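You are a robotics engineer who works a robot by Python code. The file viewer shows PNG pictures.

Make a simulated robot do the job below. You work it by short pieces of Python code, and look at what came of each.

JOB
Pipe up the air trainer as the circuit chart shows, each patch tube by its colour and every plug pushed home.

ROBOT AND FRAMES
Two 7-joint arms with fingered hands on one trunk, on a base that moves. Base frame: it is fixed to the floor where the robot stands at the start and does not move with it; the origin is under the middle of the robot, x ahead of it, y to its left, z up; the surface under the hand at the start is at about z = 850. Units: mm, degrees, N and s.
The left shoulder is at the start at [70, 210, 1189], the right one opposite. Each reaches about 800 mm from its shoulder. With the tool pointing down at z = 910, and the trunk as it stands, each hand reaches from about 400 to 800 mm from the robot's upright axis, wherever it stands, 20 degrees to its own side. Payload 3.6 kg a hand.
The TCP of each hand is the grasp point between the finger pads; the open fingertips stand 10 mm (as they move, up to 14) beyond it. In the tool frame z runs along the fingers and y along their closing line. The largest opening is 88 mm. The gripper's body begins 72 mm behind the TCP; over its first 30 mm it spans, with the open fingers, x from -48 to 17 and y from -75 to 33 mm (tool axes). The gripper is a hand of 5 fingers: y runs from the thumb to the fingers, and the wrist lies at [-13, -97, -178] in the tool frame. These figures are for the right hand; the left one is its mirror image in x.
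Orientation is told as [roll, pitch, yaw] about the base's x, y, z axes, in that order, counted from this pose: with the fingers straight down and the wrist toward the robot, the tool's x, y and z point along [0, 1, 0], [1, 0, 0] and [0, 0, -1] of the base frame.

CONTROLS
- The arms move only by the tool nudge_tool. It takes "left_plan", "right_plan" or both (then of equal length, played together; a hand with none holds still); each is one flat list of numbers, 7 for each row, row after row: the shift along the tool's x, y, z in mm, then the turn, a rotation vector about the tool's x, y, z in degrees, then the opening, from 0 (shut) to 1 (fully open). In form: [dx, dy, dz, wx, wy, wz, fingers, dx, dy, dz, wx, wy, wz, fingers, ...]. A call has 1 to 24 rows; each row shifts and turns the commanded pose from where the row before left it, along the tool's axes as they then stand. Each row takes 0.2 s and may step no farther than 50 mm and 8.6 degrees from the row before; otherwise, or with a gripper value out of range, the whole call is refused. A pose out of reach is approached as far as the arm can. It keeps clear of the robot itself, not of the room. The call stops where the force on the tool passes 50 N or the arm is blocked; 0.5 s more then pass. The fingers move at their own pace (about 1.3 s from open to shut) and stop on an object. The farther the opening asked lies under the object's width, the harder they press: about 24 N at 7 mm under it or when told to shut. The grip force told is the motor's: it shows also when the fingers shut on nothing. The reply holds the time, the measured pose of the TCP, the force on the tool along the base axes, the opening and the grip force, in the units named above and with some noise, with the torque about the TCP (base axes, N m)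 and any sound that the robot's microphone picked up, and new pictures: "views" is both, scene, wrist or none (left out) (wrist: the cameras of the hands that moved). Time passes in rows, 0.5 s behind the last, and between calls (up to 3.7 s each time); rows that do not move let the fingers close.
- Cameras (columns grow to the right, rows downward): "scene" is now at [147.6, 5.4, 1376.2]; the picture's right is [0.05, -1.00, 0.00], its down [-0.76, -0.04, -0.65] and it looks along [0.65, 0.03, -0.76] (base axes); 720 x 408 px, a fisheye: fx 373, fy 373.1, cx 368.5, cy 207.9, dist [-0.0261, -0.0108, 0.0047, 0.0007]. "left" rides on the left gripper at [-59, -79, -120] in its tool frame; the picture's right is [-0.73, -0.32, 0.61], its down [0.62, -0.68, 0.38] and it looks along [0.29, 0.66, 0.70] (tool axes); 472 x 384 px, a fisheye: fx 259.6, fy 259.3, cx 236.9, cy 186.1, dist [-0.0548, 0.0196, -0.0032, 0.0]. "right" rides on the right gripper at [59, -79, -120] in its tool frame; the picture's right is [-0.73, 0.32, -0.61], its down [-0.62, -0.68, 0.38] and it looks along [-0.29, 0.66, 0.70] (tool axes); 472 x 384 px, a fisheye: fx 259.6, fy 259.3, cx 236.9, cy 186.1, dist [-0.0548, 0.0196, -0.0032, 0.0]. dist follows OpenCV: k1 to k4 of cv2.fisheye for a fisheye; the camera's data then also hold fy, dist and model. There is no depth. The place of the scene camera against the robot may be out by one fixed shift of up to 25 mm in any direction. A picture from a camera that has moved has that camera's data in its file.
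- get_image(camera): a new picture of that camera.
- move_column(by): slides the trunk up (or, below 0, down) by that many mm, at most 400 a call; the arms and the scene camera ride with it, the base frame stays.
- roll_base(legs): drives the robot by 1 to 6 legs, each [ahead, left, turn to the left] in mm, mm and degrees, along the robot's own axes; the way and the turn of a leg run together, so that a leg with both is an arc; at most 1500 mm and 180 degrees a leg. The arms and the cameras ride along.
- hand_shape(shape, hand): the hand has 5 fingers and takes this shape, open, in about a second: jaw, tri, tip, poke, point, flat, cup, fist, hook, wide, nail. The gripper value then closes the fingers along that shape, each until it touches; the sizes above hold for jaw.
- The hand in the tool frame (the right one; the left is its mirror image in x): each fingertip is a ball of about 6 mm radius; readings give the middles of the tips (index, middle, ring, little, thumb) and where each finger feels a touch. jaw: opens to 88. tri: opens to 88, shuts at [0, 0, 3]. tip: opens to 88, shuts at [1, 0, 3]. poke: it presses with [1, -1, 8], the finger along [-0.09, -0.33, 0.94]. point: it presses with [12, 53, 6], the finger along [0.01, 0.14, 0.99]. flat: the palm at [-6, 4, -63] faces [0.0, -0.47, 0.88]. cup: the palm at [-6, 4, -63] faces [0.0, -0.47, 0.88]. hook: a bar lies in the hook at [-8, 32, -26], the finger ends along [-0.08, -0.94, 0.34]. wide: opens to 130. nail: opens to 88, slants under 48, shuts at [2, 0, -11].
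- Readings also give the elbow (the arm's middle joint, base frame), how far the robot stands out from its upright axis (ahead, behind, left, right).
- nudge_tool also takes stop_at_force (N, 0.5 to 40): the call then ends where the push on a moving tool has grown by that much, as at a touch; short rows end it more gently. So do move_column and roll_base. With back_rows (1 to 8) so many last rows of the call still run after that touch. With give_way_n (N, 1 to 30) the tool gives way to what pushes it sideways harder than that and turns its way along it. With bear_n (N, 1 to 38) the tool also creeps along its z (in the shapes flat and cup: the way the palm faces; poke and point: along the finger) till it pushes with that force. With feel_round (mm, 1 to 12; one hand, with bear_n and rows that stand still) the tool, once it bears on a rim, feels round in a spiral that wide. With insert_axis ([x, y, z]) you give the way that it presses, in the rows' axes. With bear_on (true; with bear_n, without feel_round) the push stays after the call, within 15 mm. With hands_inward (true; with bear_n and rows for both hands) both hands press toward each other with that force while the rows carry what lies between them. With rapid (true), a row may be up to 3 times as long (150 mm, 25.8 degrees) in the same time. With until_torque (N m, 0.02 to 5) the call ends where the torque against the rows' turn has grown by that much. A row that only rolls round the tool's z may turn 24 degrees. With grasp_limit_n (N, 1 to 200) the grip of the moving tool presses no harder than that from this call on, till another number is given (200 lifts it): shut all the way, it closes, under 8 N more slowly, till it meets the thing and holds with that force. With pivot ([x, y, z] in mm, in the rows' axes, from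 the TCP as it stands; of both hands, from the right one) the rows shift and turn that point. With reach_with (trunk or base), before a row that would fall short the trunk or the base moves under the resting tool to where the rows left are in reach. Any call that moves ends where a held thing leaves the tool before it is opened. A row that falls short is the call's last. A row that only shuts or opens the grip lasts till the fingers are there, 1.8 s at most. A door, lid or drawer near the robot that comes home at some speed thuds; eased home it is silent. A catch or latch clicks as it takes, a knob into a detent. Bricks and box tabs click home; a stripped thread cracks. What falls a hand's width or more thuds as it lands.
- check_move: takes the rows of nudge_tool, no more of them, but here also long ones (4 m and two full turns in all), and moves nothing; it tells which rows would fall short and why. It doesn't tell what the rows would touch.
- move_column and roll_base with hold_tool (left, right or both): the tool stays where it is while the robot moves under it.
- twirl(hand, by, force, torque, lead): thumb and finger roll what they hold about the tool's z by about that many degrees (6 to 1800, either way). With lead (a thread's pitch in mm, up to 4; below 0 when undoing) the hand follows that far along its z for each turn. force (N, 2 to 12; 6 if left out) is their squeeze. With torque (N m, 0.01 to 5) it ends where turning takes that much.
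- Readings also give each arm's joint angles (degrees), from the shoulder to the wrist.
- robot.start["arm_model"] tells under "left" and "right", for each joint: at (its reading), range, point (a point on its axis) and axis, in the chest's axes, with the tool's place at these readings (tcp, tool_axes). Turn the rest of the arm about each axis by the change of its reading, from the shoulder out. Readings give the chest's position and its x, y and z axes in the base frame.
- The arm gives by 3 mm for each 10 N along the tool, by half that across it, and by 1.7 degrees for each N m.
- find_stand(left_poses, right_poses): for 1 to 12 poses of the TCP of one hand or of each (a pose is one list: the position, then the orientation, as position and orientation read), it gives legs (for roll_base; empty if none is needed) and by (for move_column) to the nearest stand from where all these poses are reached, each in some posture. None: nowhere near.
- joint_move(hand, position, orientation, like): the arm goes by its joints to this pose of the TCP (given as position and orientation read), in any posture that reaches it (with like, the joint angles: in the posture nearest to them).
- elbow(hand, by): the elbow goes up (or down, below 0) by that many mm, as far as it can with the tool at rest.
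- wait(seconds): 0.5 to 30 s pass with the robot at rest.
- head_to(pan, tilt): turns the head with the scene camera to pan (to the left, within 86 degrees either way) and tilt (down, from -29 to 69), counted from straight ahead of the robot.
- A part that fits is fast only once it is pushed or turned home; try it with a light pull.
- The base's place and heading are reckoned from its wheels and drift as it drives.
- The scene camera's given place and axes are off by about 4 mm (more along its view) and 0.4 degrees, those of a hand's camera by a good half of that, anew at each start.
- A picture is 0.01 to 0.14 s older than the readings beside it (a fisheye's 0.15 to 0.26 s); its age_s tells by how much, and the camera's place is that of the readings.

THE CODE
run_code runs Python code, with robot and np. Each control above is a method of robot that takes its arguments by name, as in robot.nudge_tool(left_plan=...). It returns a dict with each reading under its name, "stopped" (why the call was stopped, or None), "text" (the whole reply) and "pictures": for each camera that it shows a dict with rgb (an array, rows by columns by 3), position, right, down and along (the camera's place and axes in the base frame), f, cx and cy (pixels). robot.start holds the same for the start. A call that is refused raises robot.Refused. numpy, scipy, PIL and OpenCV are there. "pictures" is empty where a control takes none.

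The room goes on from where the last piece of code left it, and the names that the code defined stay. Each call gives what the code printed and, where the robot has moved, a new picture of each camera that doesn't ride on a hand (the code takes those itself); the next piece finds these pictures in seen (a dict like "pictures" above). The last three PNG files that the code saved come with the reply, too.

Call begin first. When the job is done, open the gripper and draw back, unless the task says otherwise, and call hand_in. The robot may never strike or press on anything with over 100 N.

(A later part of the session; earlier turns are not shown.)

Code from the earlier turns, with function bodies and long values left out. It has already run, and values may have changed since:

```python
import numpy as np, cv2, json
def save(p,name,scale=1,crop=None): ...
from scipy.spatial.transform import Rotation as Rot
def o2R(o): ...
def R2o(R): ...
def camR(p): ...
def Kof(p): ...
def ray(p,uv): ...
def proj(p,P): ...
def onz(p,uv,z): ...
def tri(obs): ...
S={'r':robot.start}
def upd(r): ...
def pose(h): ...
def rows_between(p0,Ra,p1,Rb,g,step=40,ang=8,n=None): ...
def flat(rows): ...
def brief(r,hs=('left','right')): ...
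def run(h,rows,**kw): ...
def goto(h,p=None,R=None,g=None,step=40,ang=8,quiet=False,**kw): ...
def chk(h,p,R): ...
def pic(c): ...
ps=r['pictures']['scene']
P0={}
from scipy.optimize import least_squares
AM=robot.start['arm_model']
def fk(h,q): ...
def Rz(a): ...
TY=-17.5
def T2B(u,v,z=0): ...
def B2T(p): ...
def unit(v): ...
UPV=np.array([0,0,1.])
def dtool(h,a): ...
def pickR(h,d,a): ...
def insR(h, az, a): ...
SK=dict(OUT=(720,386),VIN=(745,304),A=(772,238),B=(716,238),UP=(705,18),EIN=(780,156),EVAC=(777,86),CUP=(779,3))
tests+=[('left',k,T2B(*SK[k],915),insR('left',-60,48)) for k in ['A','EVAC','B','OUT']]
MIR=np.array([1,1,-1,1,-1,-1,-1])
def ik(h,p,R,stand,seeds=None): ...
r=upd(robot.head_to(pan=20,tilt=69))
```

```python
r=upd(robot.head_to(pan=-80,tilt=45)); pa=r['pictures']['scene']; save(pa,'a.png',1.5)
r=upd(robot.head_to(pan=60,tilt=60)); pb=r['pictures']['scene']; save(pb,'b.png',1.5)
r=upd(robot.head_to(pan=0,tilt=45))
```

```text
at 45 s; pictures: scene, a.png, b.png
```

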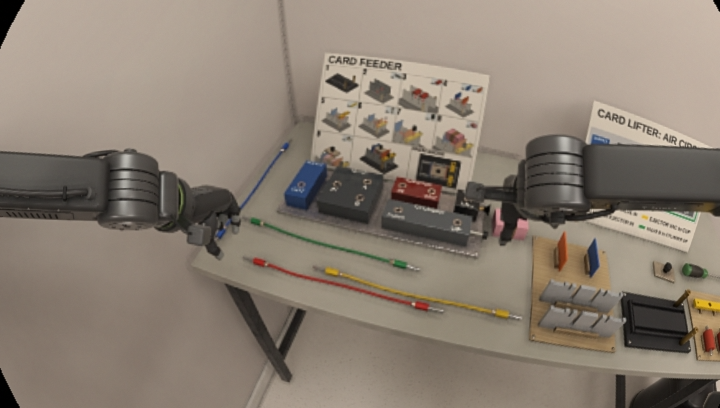

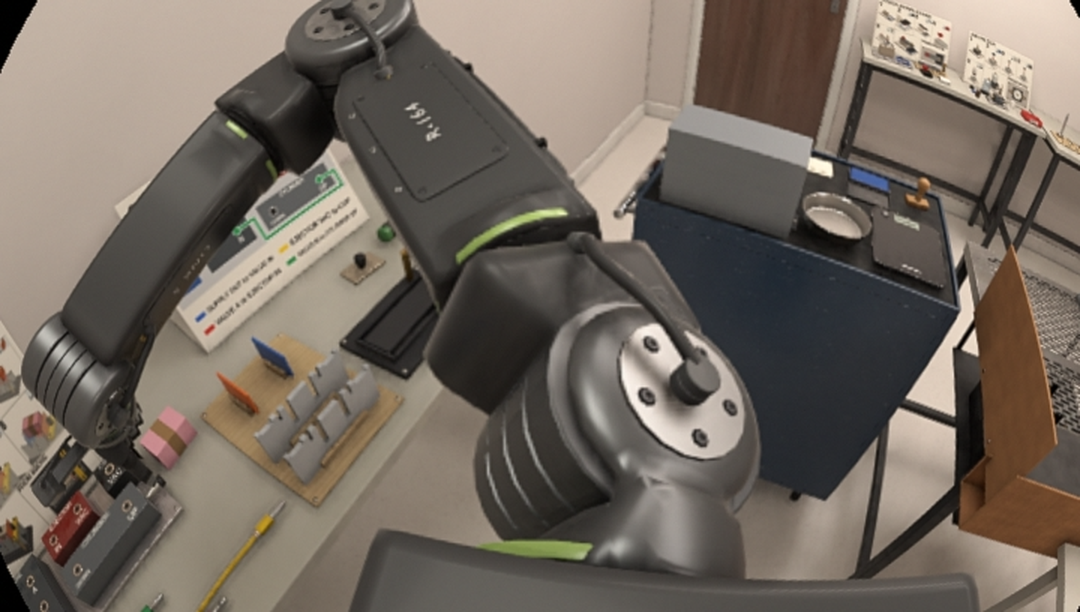

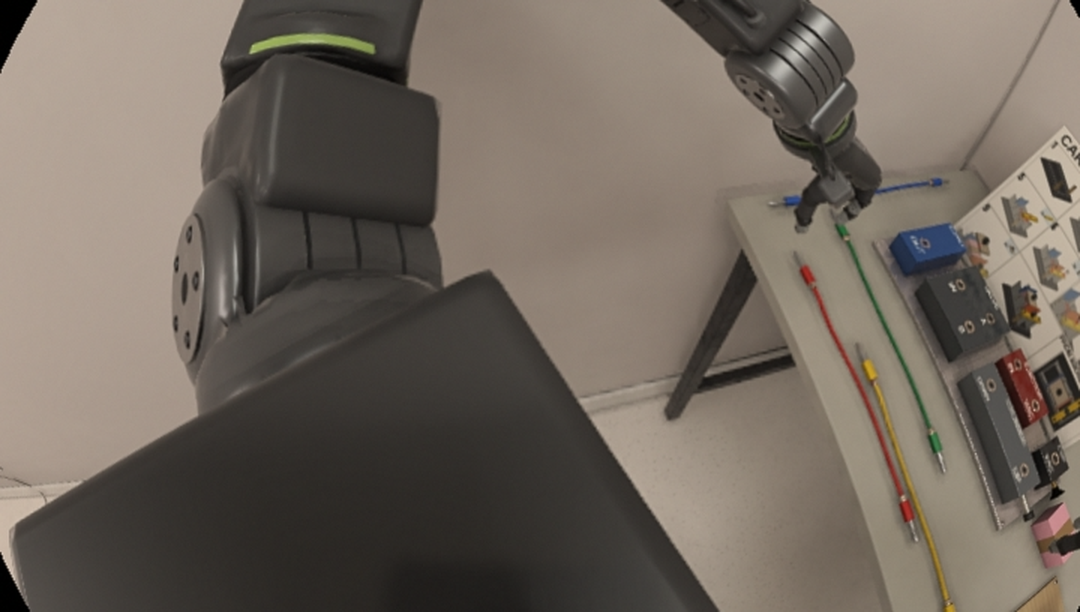

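```python
for uv in [(590,412),(660,398),(30,497),(672,418)]: print('wall',B2T(onz(pb,np.array(uv)/1.5,0)))
for uv in [(800,497),(825,497)]: print('cart',B2T(onz(pa,np.array(uv)/1.5,0)))
b=T2B(0,-90)
r=upd(robot.roll_base(legs=[[float(b[0]),float(b[1]),0],[0,0,-17.5]])); print(r['text'])
def curstand():
    r=S['r']; c=r['chest position']; return (c[0],c[1],r['robot x, y, heading'][2],c[2])
st=curstand()
for h,p,R in [('left',T2B(480,150,1080),insR('left',-60,55)),('right',T2B(480,-300,1080),insR('right',60,55))]:
    q,e,m,el=ik(h,p,R,st); print(h,q,e,m,B2T(el),R2o(R))
    q0=np.array(r[h+'_joint angles'])
    for t in np.linspace(0,1,9):
        a,_,pts=fk(h,q0+(q-q0)*t); f=lambda x:B2T(Rz(st[2])@x+[st[0],st[1],st[3]])
        print('   ',f(a),f(pts[3]),f(pts[5]))
```

```text
wall [275.9 572.2   0. ]
wall [476.3 566.3   0. ]
wall [-1846.6   548.6     0. ]
wall [491.9 501.3   0. ]
cart [ -264.6 -1016.2     0. ]
cart [ -347.  -1047.1     0. ]
time: 47.5
left_position: [489.7, -41.8, 1078.8]
left_orientation: [0.0, 0.0, -33.7]
left_contact_force: [-0.4, 0.7, -0.5]
left_ft_torque: [-0.02, 0.01, 0.02]
left_grip_width: 33.1
left_finger_force: 0.1
left_shape: tip
left_fingertips: [[-0.2, 23.9, 3.2], [6.3, -3.6, -39.7], [20.4, -5.6, -46.0], [30.8, -7.5, -52.8], [0.2, -23.6, 3.2]]
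left_joint angles: [-42.9, 129.4, 30.8, 127.3, 61.1, -37.1, 70.9]
left_elbow: [322.8, 264.4, 1401.5]
right_position: [389.0, -429.0, 1080.5]
right_orientation: [0.0, 0.2, -33.6]
right_contact_force: [1.2, 0.2, 0.4]
right_ft_torque: [-0.02, 0.02, 0.0]
right_grip_width: 34.4
right_finger_force: 0.1
right_shape: tip
right_fingertips: [[0.1, 23.5, 2.3], [-6.6, -2.6, -38.8], [-20.6, -6.0, -47.1], [-31.6, -7.0, -52.9], [-0.5, -24.4, 1.4]]
right_joint angles: [116.1, 50.7, -122.4, 124.2, -121.6, 71.6, -83.3]
right_elbow: [101.1, -579.4, 1349.9]
trunk travel left (down, up): [-805.0, 135.0]
robot x, y, heading: [-25.0, -85.5, -17.4]
stands out: [544.0, 267.0, 514.0, 505.0]
chest position: [-24.0, -88.0, 1268.5]
chest axes: [[0.9542, -0.2991, -0.0025], [0.2991, 0.9542, 0.0003], [0.0023, -0.0011, 1.0]]
head pan, tilt: [0.1, 45.0]
left [ 15.8  65.4 -17.7 134.4  39.9 -68.8  92.7] 0.058183977959955974 9.633566243359496 [ 133.8  393.8 1146.5] [-35.    0.   12.5]
    [ 477.2  107.7 1081.6] [ 228.3  346.1 1403.6] [ 386.8  146.9 1259. ]
    [ 481.8  160.7 1095.9] [ 190.1  373.9 1392.6] [ 376.8  186.3 1267.6]
    [ 478.9  201.9 1102.7] [ 155.6  396.2 1371.3] [ 363.9  217.8 1269.1]
    [ 472.9  229.1 1102.2] [ 127.4  412.4 1341.2] [ 351.   240.  1264.1]
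    [ 467.6  241.5 1096.1] [ 107.9  422.1 1304.3] [ 340.7  252.  1254.2]
    [ 465.4  238.6 1087.5] [  98.4  425.1 1263.3] [ 334.5  253.5 1241.9]
    [ 467.3  221.3 1079.8] [  99.8  421.3 1221.4] [ 332.9  244.5 1230.1]
    [ 472.8  191.1 1076.4] [ 111.9  410.8 1181.4] [ 335.3  226.  1221.5]
    [ 480.  150. 1080.] [ 133.8  393.8 1146.5] [ 339.9  198.9 1218.4]
right [  47.6   72.   -55.2  136.2 -143.8   66.1  -70.5] 0.02606014077798945 7.788069112714226 [ 169.7 -586.4 1201.6] [ 35.    0.  -47.5]
    [ 498.5 -292.1 1082.8] [ 269.6 -523.8 1348.7] [ 401.6 -278.  1260.5]
    [ 492.6 -269.7 1073.6] [ 269.8 -532.3 1319.2] [ 394.5 -276.4 1251.1]
    [ 487.9 -254.7 1068.9] [ 264.9 -540.7 1291.5] [ 387.6 -279.3 1243.5]
    [ 484.8 -247.4 1067.3] [ 255.6 -549.  1266.5] [ 380.7 -286.1 1237.1]
    [ 483.1 -247.3 1067.9] [ 242.5 -557.2 1244.9] [ 373.7 -295.9 1231.7]
    [ 482.3 -253.8 1069.7] [ 226.5 -565.1 1227.3] [ 366.2 -308.  1227. ]
    [ 481.9 -265.7 1072.3] [ 208.3 -572.7 1214.1] [ 358.1 -321.4 1223.1]
    [ 481.3 -281.6 1075.7] [ 189.1 -579.8 1205.5] [ 349.3 -335.3 1220.1]
    [ 480. -300. 1080.] [ 169.7 -586.4 1201.6] [ 339.9 -348.8 1218.4]
at 48 s; pictures: scene
```

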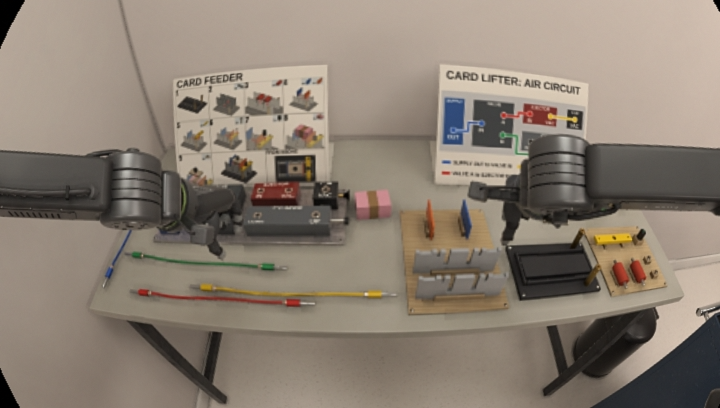

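```python
def ik2(h,p,R,stand,seed,w=0.02):
    B=Rz(stand[2]); pc=B.T@(np.array(p)-[stand[0],stand[1],stand[3]]); Rc=B.T@R
    lo,hi=np.array(AM[h]['range']).T; seed=np.array(seed,float)
    def res(q):
        a,b,_=fk(h,q); m=np.minimum(q-lo,hi-q)
        return np.r_[a-pc,np.degrees(Rot.from_matrix(b.T@Rc).as_rotvec())*3,0.05*np.maximum(0,20-m),w*(q-seed)[:3]]
    o=least_squares(res,np.clip(seed,lo+1,hi-1),bounds=(lo,hi),max_nfev=60); q=o.x
    return q,np.linalg.norm(res(q)[:6]),np.minimum(q-lo,hi-q).min(),B@fk(h,q)[2][3]+[stand[0],stand[1],stand[3]]
def trace(h,q):
    st=curstand(); q0=np.array(S['r'][h+'_joint angles'])
    for t in np.linspace(0,1,9):
        a,_,pts=fk(h,q0+(q-q0)*t); f=lambda x:B2T(Rz(st[2])@x+[st[0],st[1],st[3]])
        print('   tcp',f(a),'elb',f(pts[3]),'wr',f(pts[5]))
QQ={}
for h,p in [('left',T2B(560,130,1090)),('right',T2B(560,-310,1090))]:
    R=o2R([0,-35,TY]); q,e,m,el=ik2(h,p,R,curstand(),[15,15,0,100,0,-40,90]); QQ[h]=(p,R,q); print(h,q,e,m,B2T(el)); trace(h,q)
```

```text
left [ 13.   15.9  -4.1 126.4   5.1 -66.4  13.8] 0.007814514876790612 14.57394391918362 [165.8 200.8 987.8]
   tcp [ 477.2  107.7 1081.6] elb [ 228.3  346.1 1403.6] wr [ 386.8  146.9 1259. ]
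   tcp [ 495.3  179.7 1104.9] elb [ 174.3  390.4 1369.5] wr [ 376.6  205.2 1267.5]
   tcp [ 499.   238.5 1112.9] elb [ 126.9  417.4 1317.1] wr [ 360.5  250.3 1260.7]
   tcp [ 497.   277.8 1106.3] elb [  92.6  425.2 1251.5] wr [ 345.4  278.1 1241.2]
   tcp [ 496.9  293.4 1089.8] elb [  75.5  413.2 1179.8] wr [ 336.9  286.3 1214.4]
   tcp [ 503.9  284.  1071.4] elb [  77.1  382.3 1110.2] wr [ 337.9  274.5 1187.7]
   tcp [ 519.1  250.8 1060.1] elb [  95.9  334.4 1050.8] wr [ 347.9  244.1 1169. ]
   tcp [ 539.8  197.6 1064.4] elb [ 127.6  272.6 1008.4] wr [ 363.5  198.5 1165. ]
   tcp [ 560.  130. 1090.] elb [165.8 200.8 987.8] wr [ 378.6  142.6 1180.2]
right [ 13.   15.5  -4.4 126.7   4.4 -66.7  13.8] 0.008308965441592249 14.251429397581461 [ 166.8 -381.5  986.7]
   tcp [ 498.5 -292.1 1082.8] elb [ 269.6 -523.8 1348.7] wr [ 401.6 -278.  1260.5]
   tcp [ 443.  -141.  1082.6] elb [ 299.1 -504.5 1313.4] wr [ 393.8 -233.6 1256.3]
   tcp [ 383.6  -27.  1150.6] elb [ 319.1 -485.1 1269. ] wr [ 383.3 -199.8 1256.9]
   tcp [ 361.6   22.  1260.9] elb [ 327.2 -465.9 1218.2] wr [ 375.  -180.4 1261.5]
   tcp [ 397.7    0.2 1360.4] elb [ 322.  -447.4 1164.3] wr [ 372.5 -177.8 1266.4]
   tcp [ 476.5  -74.3 1396.7] elb [ 302.9 -429.8 1110.7] wr [ 376.8 -192.7 1265.6]
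   tcp [ 555.4 -169.1 1347.2] elb [ 269.9 -413.1 1061. ] wr [ 384.5 -223.9 1252.7]
   tcp [ 590.5 -253.4 1230. ] elb [ 223.9 -397.1 1018.5] wr [ 388.3 -268.7 1223.9]
   tcp [ 560. -310. 1090.] elb [ 166.8 -381.5  986.7] wr [ 378.6 -322.7 1180. ]
at 48 s; pictures: none, as the robot has not moved
```

```python
def jm(h,p,R,q):
    r=upd(robot.joint_move(hand=h,position=[float(x) for x in p],orientation=[float(x) for x in R2o(R)],like=[float(x) for x in q]))
    brief(r,[h]); print(r[h+'_joint angles'],B2T(r[h+'_elbow'])); return r
p=T2B(560,260,1080); R=o2R([0,-35,TY]); q,e,m,el=ik2('left',p,R,curstand(),[15,15,0,100,0,-40,20]); print(q,e,m,B2T(el)); trace('left',q)
r=jm('left',p,R,q)
try:
    r=jm('right',*QQ['right'])
except robot.Refused as ex: print(ex)
```

```text
[  9.4  22.5  16.5 117.9  29.4 -59.5  -3.6] 0.0019852291282301585 21.45296501125791 [144.3 243.4 997.3]
   tcp [ 477.2  107.7 1081.6] elb [ 228.3  346.1 1403.6] wr [ 386.8  146.9 1259. ]
   tcp [ 502.3  170.6 1117.9] elb [ 177.5  387.9 1373. ] wr [ 382.4  201.4 1278.7]
   tcp [ 512.5  230.1 1141.7] elb [ 132.   414.8 1326.1] wr [ 370.5  250.1 1285.4]
   tcp [ 513.5  280.4 1150.6] elb [  97.4  425.3 1266.9] wr [ 356.4  289.4 1278.8]
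   tcp [ 511.6  316.3 1145.1] elb [  77.3  418.8 1201. ] wr [ 344.8  316.3 1260.8]
   tcp [ 512.6  333.9 1128.8] elb [  73.4  395.7 1134.8] wr [ 340.   328.6 1235.4]
   tcp [ 520.5  330.6 1107.5] elb [  85.4  357.2 1074.9] wr [ 344.2  325.3 1207.9]
   tcp [ 536.8  305.6 1088.8] elb [ 110.5  305.5 1027.5] wr [ 357.7  306.2 1184.2]
   tcp [ 560.  260. 1080.] elb [144.3 243.4 997.3] wr [ 378.6  272.6 1170.2]
left p [613.0, 80.3, 1080.0] o [0.1, -34.9, -17.4] F [0.1, 0.6, 0.1] T [0.0, 0.04, 0.0] w 33.1 gf 0.1
[4.2, 53.8, -1.2, 118.4, 24.1, -44.5, 34.2] [ 114.1  366.1 1087.9]
right p [440.5, -465.0, 1089.9] o [0.3, -34.9, -17.7] F [0.0, 0.5, 0.1] T [0.0, -0.03, -0.02] w 34.5 gf 0.1
[29.4, 52.9, -36.9, 127.2, 3.9, -63.8, 59.6] [ 189.9 -534.4 1106.3]
at 54 s; pictures: scene
```

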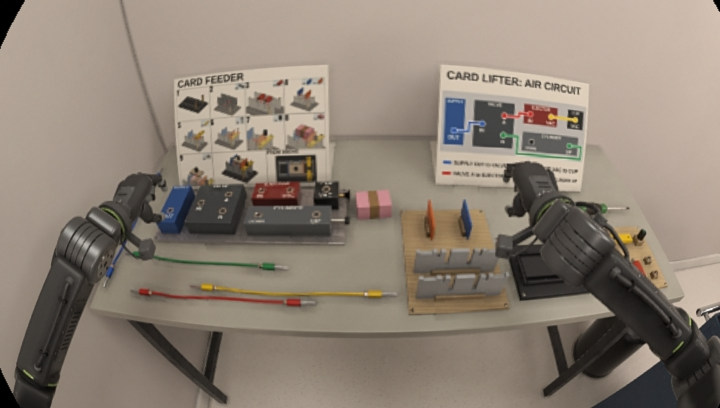

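```python
r=upd(robot.elbow(hand='left',by=-80)); print(r['left_joint angles'],B2T(r['left_elbow']),r['stands out'])
for p in [T2B(560,200,1020),T2B(600,260,1020),T2B(560,200,1020),T2B(560,260,1080)]:
    r=goto('left',p,[0,-35,TY],quiet=True); print(r['left_joint angles'],B2T(r['left_elbow']),r['stands out'])
r=upd(robot.wait(seconds=3));print(r['left_joint angles'],B2T(r['left_elbow']),r['stands out'])
```

```text
[7.0, 31.1, 11.8, 118.5, 29.1, -55.4, 6.3] [ 129.   285.1 1016.8] [590.0, 267.0, 440.0, 519.0]
[3.0, 20.8, 4.7, 118.3, 15.5, -49.4, 7.6] [112.8 228.5 986.7] [589.0, 267.0, 383.0, 519.0]
[9.3, 29.4, 5.7, 104.6, 27.7, -42.7, 3.1] [ 142.7  274.5 1011.1] [630.0, 267.0, 431.0, 519.0]
[2.9, 21.2, 4.6, 118.1, 15.8, -48.8, 7.8] [113.1 230.9 986.3] [590.0, 267.0, 385.0, 519.0]
[7.2, 31.3, 11.7, 117.8, 29.6, -54.7, 6.1] [ 128.4  282.7 1015.7] [592.0, 267.0, 441.0, 519.0]
[7.1, 31.3, 11.7, 117.8, 29.5, -54.8, 6.1] [ 128.4  282.7 1015.7] [592.0, 267.0, 441.0, 519.0]
at 63 s; pictures: scene
```

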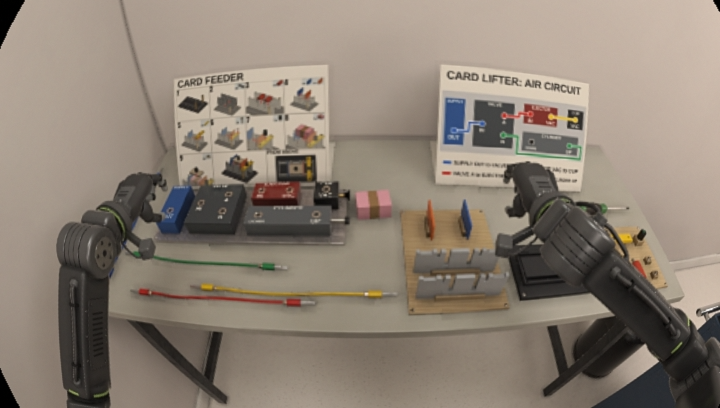

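```python
r=goto('left',T2B(540,170,1050),[0,-35,TY],quiet=True)
r=upd(robot.elbow(hand='right',by=-80))
r=goto('right',T2B(540,-290,1050),[0,-35,TY],quiet=True)
print(r['stands out'])
r=upd(robot.roll_base(legs=[[130,180,0]])); print(r['text'])
r=upd(robot.head_to(pan=12,tilt=50))
ps=r['pictures']['scene']; pl=pic('left'); pr=pic('right')
save(ps,'s.png',2); save(pl,'l.png',2); save(pr,'r.png',2)
```

```text
[570.0, 267.0, 376.0, 425.0]
time: 68.3
left_position: [745.9, 134.3, 1049.3]
left_orientation: [-0.2, -34.6, -17.6]
left_contact_force: [-0.6, 0.7, -0.1]
left_ft_torque: [0.03, 0.03, -0.01]
left_grip_width: 33.1
left_finger_force: 0.2
left_shape: tip
left_fingertips: [[-0.2, 23.9, 3.2], [6.3, -3.6, -39.7], [20.4, -5.6, -46.0], [30.8, -7.5, -52.8], [0.2, -23.6, 3.2]]
left_joint angles: [3.2, 19.4, 2.7, 126.7, 11.5, -57.6, 11.1]
left_elbow: [353.2, 312.1, 982.4]
right_position: [608.3, -303.7, 1048.8]
right_orientation: [-0.2, -35.1, -17.1]
right_contact_force: [-0.5, 0.4, 0.9]
right_ft_torque: [-0.03, 0.0, 0.01]
right_grip_width: 34.5
right_finger_force: 0.1
right_shape: tip
right_fingertips: [[0.1, 23.5, 2.3], [-6.6, -2.6, -38.8], [-20.6, -6.0, -47.1], [-31.6, -7.0, -52.9], [-0.5, -24.4, 1.4]]
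right_joint angles: [8.8, 29.7, -17.8, 128.2, -4.0, -61.1, 35.8]
right_elbow: [177.7, -332.4, 1003.4]
trunk travel left (down, up): [-805.0, 135.0]
robot x, y, heading: [147.5, 47.7, -17.6]
stands out: [570.0, 267.0, 377.0, 424.0]
chest position: [154.0, 47.7, 1268.3]
chest axes: [[0.954, -0.2997, -0.0026], [0.2997, 0.954, -0.0009], [0.0028, 0.0001, 1.0]]
head pan, tilt: [0.1, 45.0]
at 69 s; pictures: scene, s.png, l.png, r.png
```

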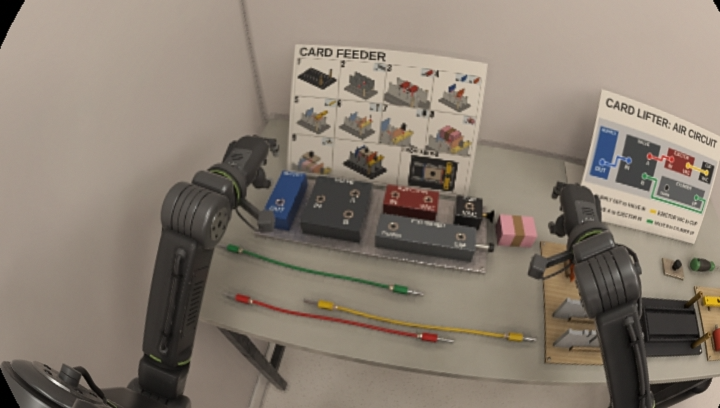

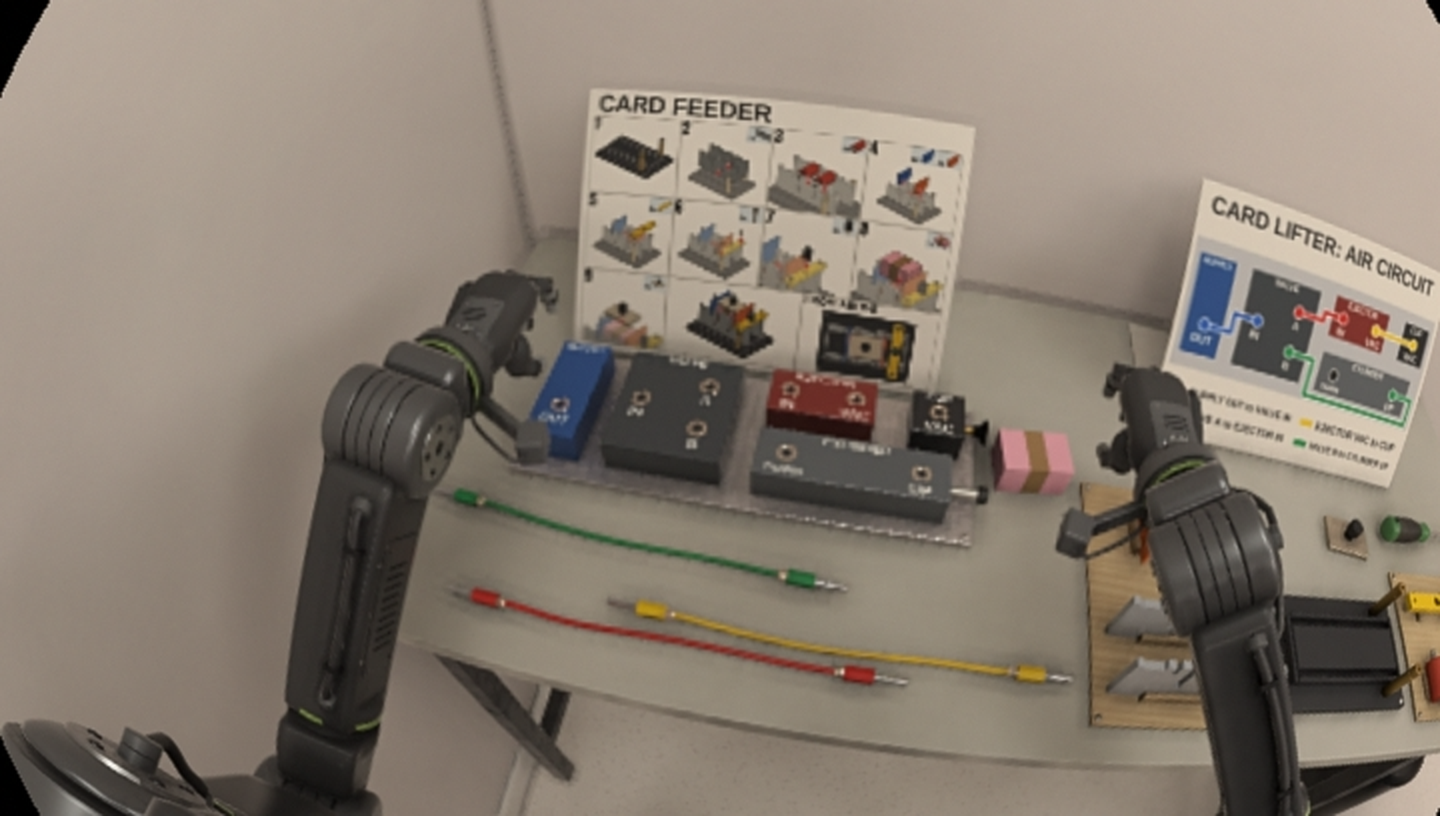

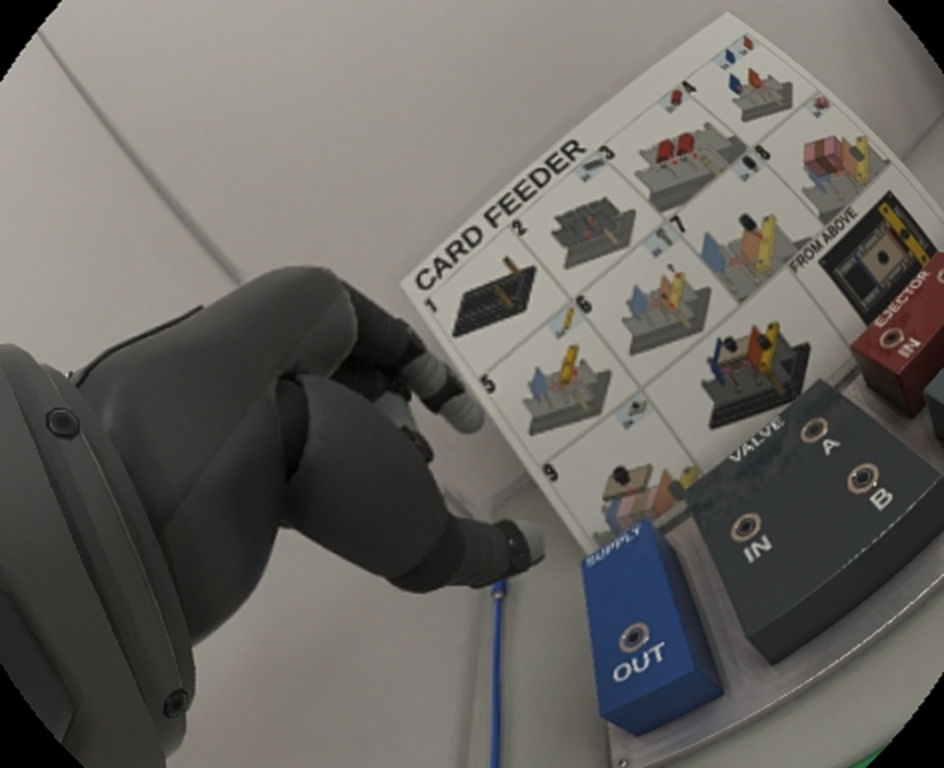

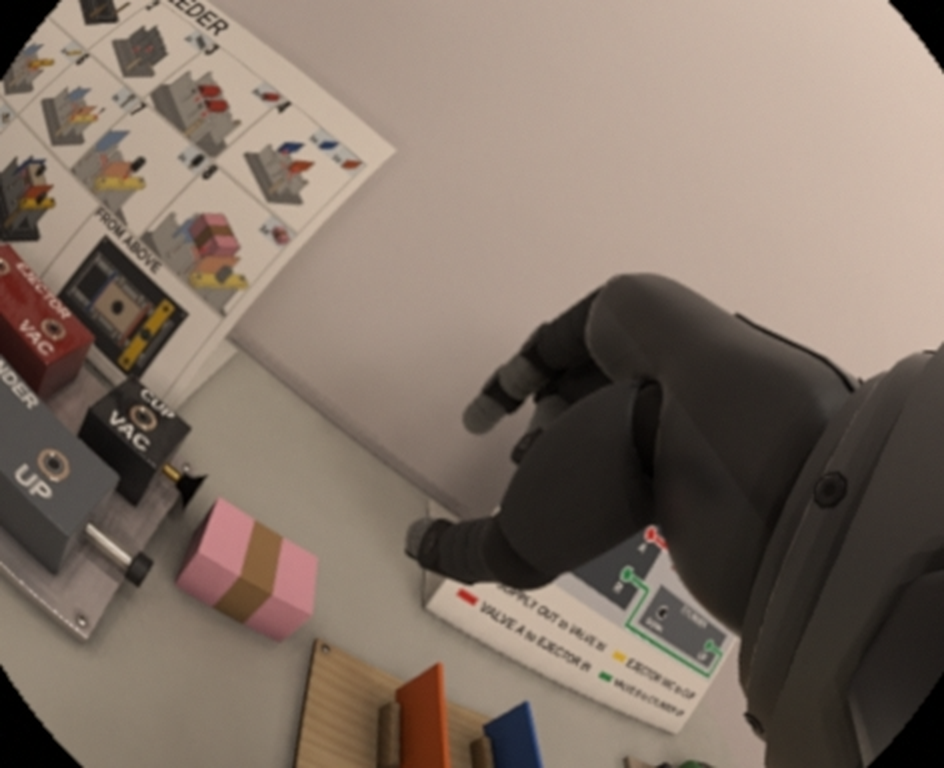

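```python
def snap(h):
    r=upd(robot.wait(seconds=0.5)); p=pic(h); p['tcp'],p['Rt']=pose(h); p['hand']=h; p['q']=r[h+'_joint angles']; return p
def ortho(p,c,half,res,z):
    # table frame: u up, v left.  c=(u,v), half=(hu,hv)
    us=c[0]+np.arange(half[0],-half[0]-1e-6,-res); vs=c[1]+np.arange(half[1],-half[1]-1e-6,-res)
    U,V=np.meshgrid(us,vs,indexing='ij'); P=np.stack([U,V,np.full_like(U,z)],-1)@Rz(TY).T
    uv=proj(p,P).astype(np.float32)
    return cv2.remap(p['rgb'],uv[...,0],uv[...,1],cv2.INTER_CUBIC)
VR=[]
for p,R in [(T2B(660,-40,1000),o2R([0,-15,TY])),(T2B(700,10,980),insR('right',60,50)),(T2B(720,100,980),insR('right',60,50)),(T2B(640,120,990),o2R([0,-10,TY+10])),(T2B(690,60,990),o2R([0,-30,TY]))]:
    r=goto('right',p,R); print(r['right_joint angles'],B2T(r['right_elbow']))
    VR.append(snap('right'))
save(np.vstack([np.hstack([VR[0]['rgb'],VR[1]['rgb'],VR[2]['rgb']]),np.hstack([VR[3]['rgb'],VR[4]['rgb'],VR[4]['rgb']*0])]),'v.png',1.1)
save(np.vstack([ortho(p,(745,195),(60,220),0.4,897) for p in VR]),'o.png')
```

```text
right p [616.8, -235.7, 1000.8] o [0.3, -15.0, -17.4] F [-0.1, -1.4, -0.2] T [0.03, -0.01, 0.0] w 34.5 gf 0.0
[11.2, -3.1, -11.1, 120.6, -9.6, -80.8, 8.2] [289.4 -96.4 972.7]
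right p [672.1, -201.8, 982.0] o [40.0, 0.0, -47.2] F [0.5, 0.1, 0.3] T [0.0, -0.02, -0.03] w 34.5 gf 0.0
[13.9, 1.4, -13.8, 109.5, 0.9, -70.3, 59.2] [ 302.7 -120.3  977.9]
right p [715.8, -120.3, 979.7] o [39.8, -0.1, -48.0] F [-0.2, 0.5, -0.3] T [0.02, 0.03, 0.0] w 34.5 gf 0.2
[25.1, 3.2, -33.6, 98.4, -5.8, -69.9, 81.2] [ 350.2 -121.8 1000.9]
right p [647.3, -78.2, 989.5] o [0.4, -10.2, -7.5] F [0.2, 0.3, 0.2] T [0.02, 0.02, -0.02] w 34.5 gf 0.2
[65.8, 21.7, -86.7, 109.2, 20.6, -81.2, 79.6] [ 472.9 -203.9 1151.2]
right p [674.0, -149.9, 991.0] o [0.0, -30.3, -17.4] F [0.7, -0.4, 0.1] T [0.0, 0.02, -0.02] w 34.5 gf 0.2
[86.1, 21.9, -119.1, 109.0, 6.3, -81.2, 116.2] [ 492.5 -208.6 1238.7]
at 80 s; pictures: scene, v.png, o.png
```

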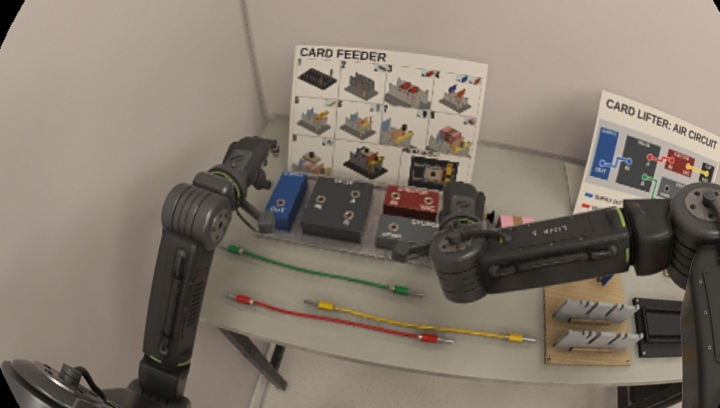

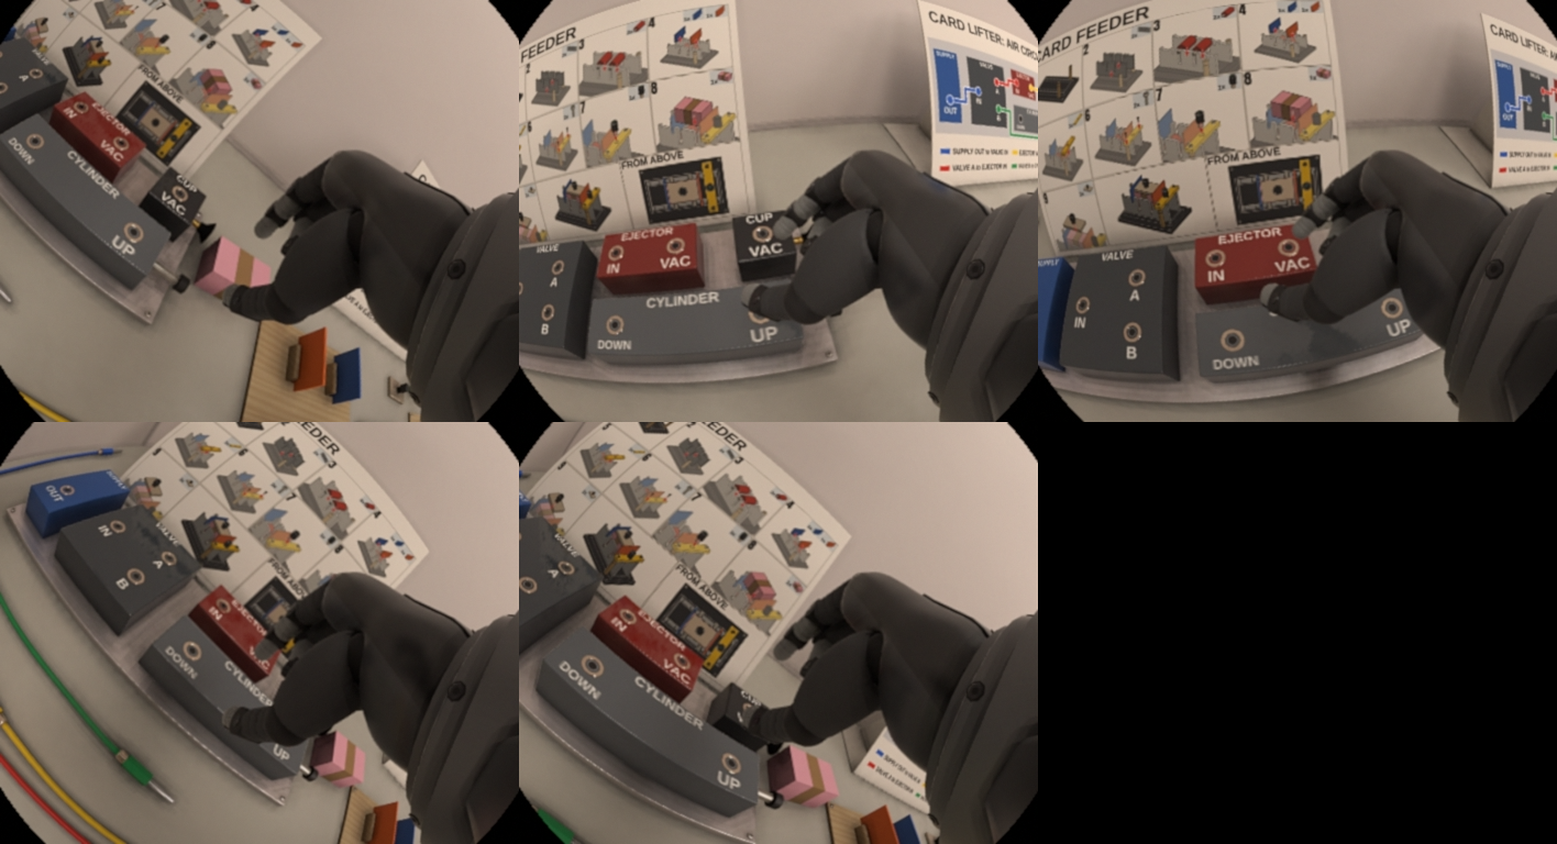

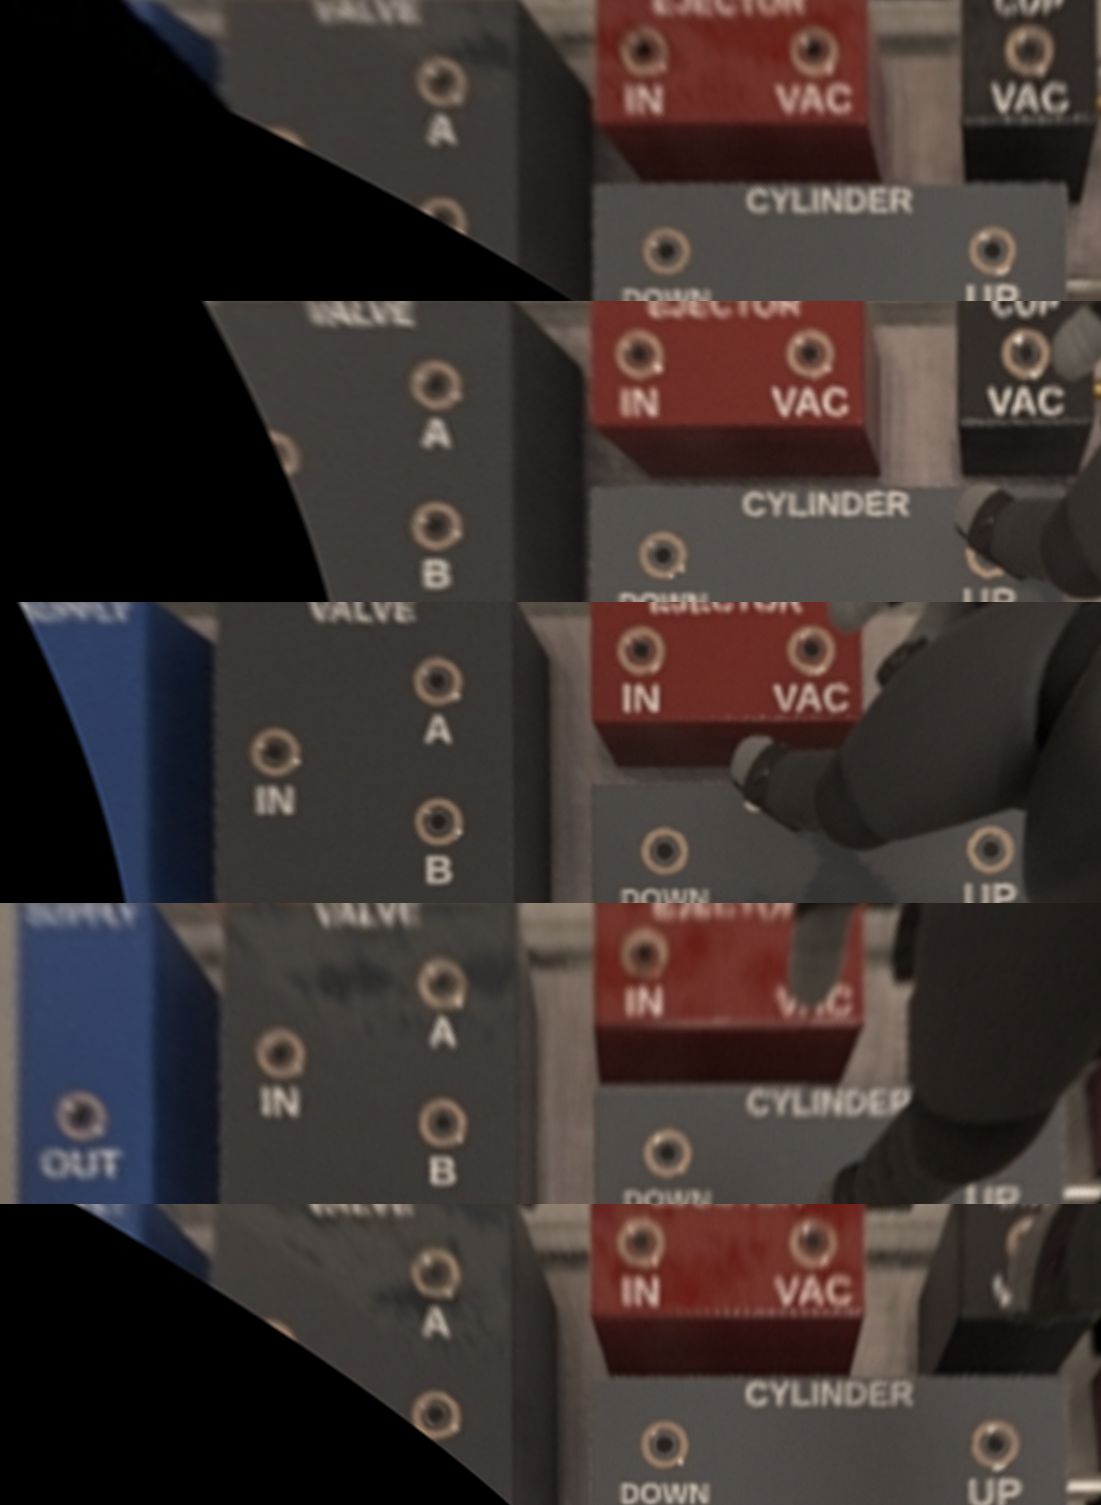

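```python
r=goto('right',T2B(660,-130,980),[0,-35,TY],quiet=True)
r=upd(robot.elbow(hand='right',by=-200))
r=upd(robot.move_column(by=40)); print(r['right_joint angles'],B2T(r['right_elbow']))
def safe_left(p,R,lim=-76):
    q,e,m,el=ik2('left',p,R,curstand(),S['r']['left_joint angles'],w=0.05); print('  pred',np.round(q),round(e,1),B2T(el)); return q[5]>lim and B2T(el)[1]<490
VL=[]
for p,R in [(T2B(700,380,985),insR('left',-60,50)),(T2B(720,290,980),insR('left',-60,50)),(T2B(720,200,980),insR('left',-50,50)),(T2B(670,300,980),o2R([0,-20,TY])),(T2B(690,380,980),o2R([10,-30,TY]))]:
    if not safe_left(p,R): continue
    r=goto('left',p,R); print(r['left_joint angles'],B2T(r['left_elbow']),r['stands out'])
    VL.append(snap('left'))
def mosaic(ims,n=3):
    ims=list(ims)
    while len(ims)%n: ims.append(ims[0]*0)
    return np.vstack([np.hstack(ims[i:i+n]) for i in range(0,len(ims),n)])
save(mosaic([p['rgb'] for p in VL]),'v.png',1.1)
save(np.vstack([ortho(p,(745,195),(60,220),0.4,897) for p in VL]),'o.png')
```

```text
[3.7, 40.5, -24.4, 122.1, -12.3, -49.3, 53.3] [ 243.9 -309.3 1069.9]
  pred [  9.  23.   6. 101.  34. -60.  42.] 0.0 [ 272.7  422.  1034.3]
left p [783.8, 154.7, 985.8] o [-39.9, 0.1, 12.4] F [-0.7, -0.4, 0.7] T [0.03, -0.02, 0.0] w 33.1 gf 0.0
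[10.6, 13.6, 13.8, 100.5, 30.7, -65.1, 31.9] [ 281.3  379.8 1022.4] [604.0, 267.0, 400.0, 477.0]
  pred [ 12.   6.   4. 101.  17. -62.  40.] 0.0 [ 295.9  332.1 1018.7]
left p [773.1, 59.7, 980.7] o [-40.1, -0.1, 12.6] F [0.1, -0.3, -0.2] T [0.02, 0.0, -0.02] w 33.1 gf 0.0
[12.3, 12.8, -2.8, 101.3, 18.6, -60.3, 49.2] [ 293.   368.7 1022. ] [623.0, 267.0, 333.0, 477.0]
  pred [ 13.   2. -14. 102.  -7. -63.  70.] 0.0 [ 297.2  303.7 1016.9]
left p [744.2, -28.0, 979.8] o [-39.9, 0.0, 22.6] F [0.4, -0.3, 0.0] T [0.02, 0.02, 0.01] w 33.1 gf 0.1
[15.6, 10.0, -22.0, 102.2, -5.7, -64.6, 80.0] [ 306.2  343.3 1021. ] [620.0, 267.0, 315.0, 477.0]
  pred [  5.  20. -12. 114.   3. -60.  22.] 0.0 [ 253.5  398.7 1023.4]
left p [731.7, 86.6, 978.0] o [0.3, -20.2, -17.9] F [0.0, 0.0, -0.1] T [-0.01, -0.01, 0.01] w 33.1 gf 0.1
[14.2, 40.1, -31.9, 114.1, 2.8, -57.9, 47.6] [ 285.5  487.3 1078.9] [576.0, 267.0, 474.0, 477.0]
  pred [ 10.  46. -30. 109. -13. -49.  56.] 0.0 [ 265.5  510.1 1095.9]
at 94 s; pictures: scene, v.png, o.png
```

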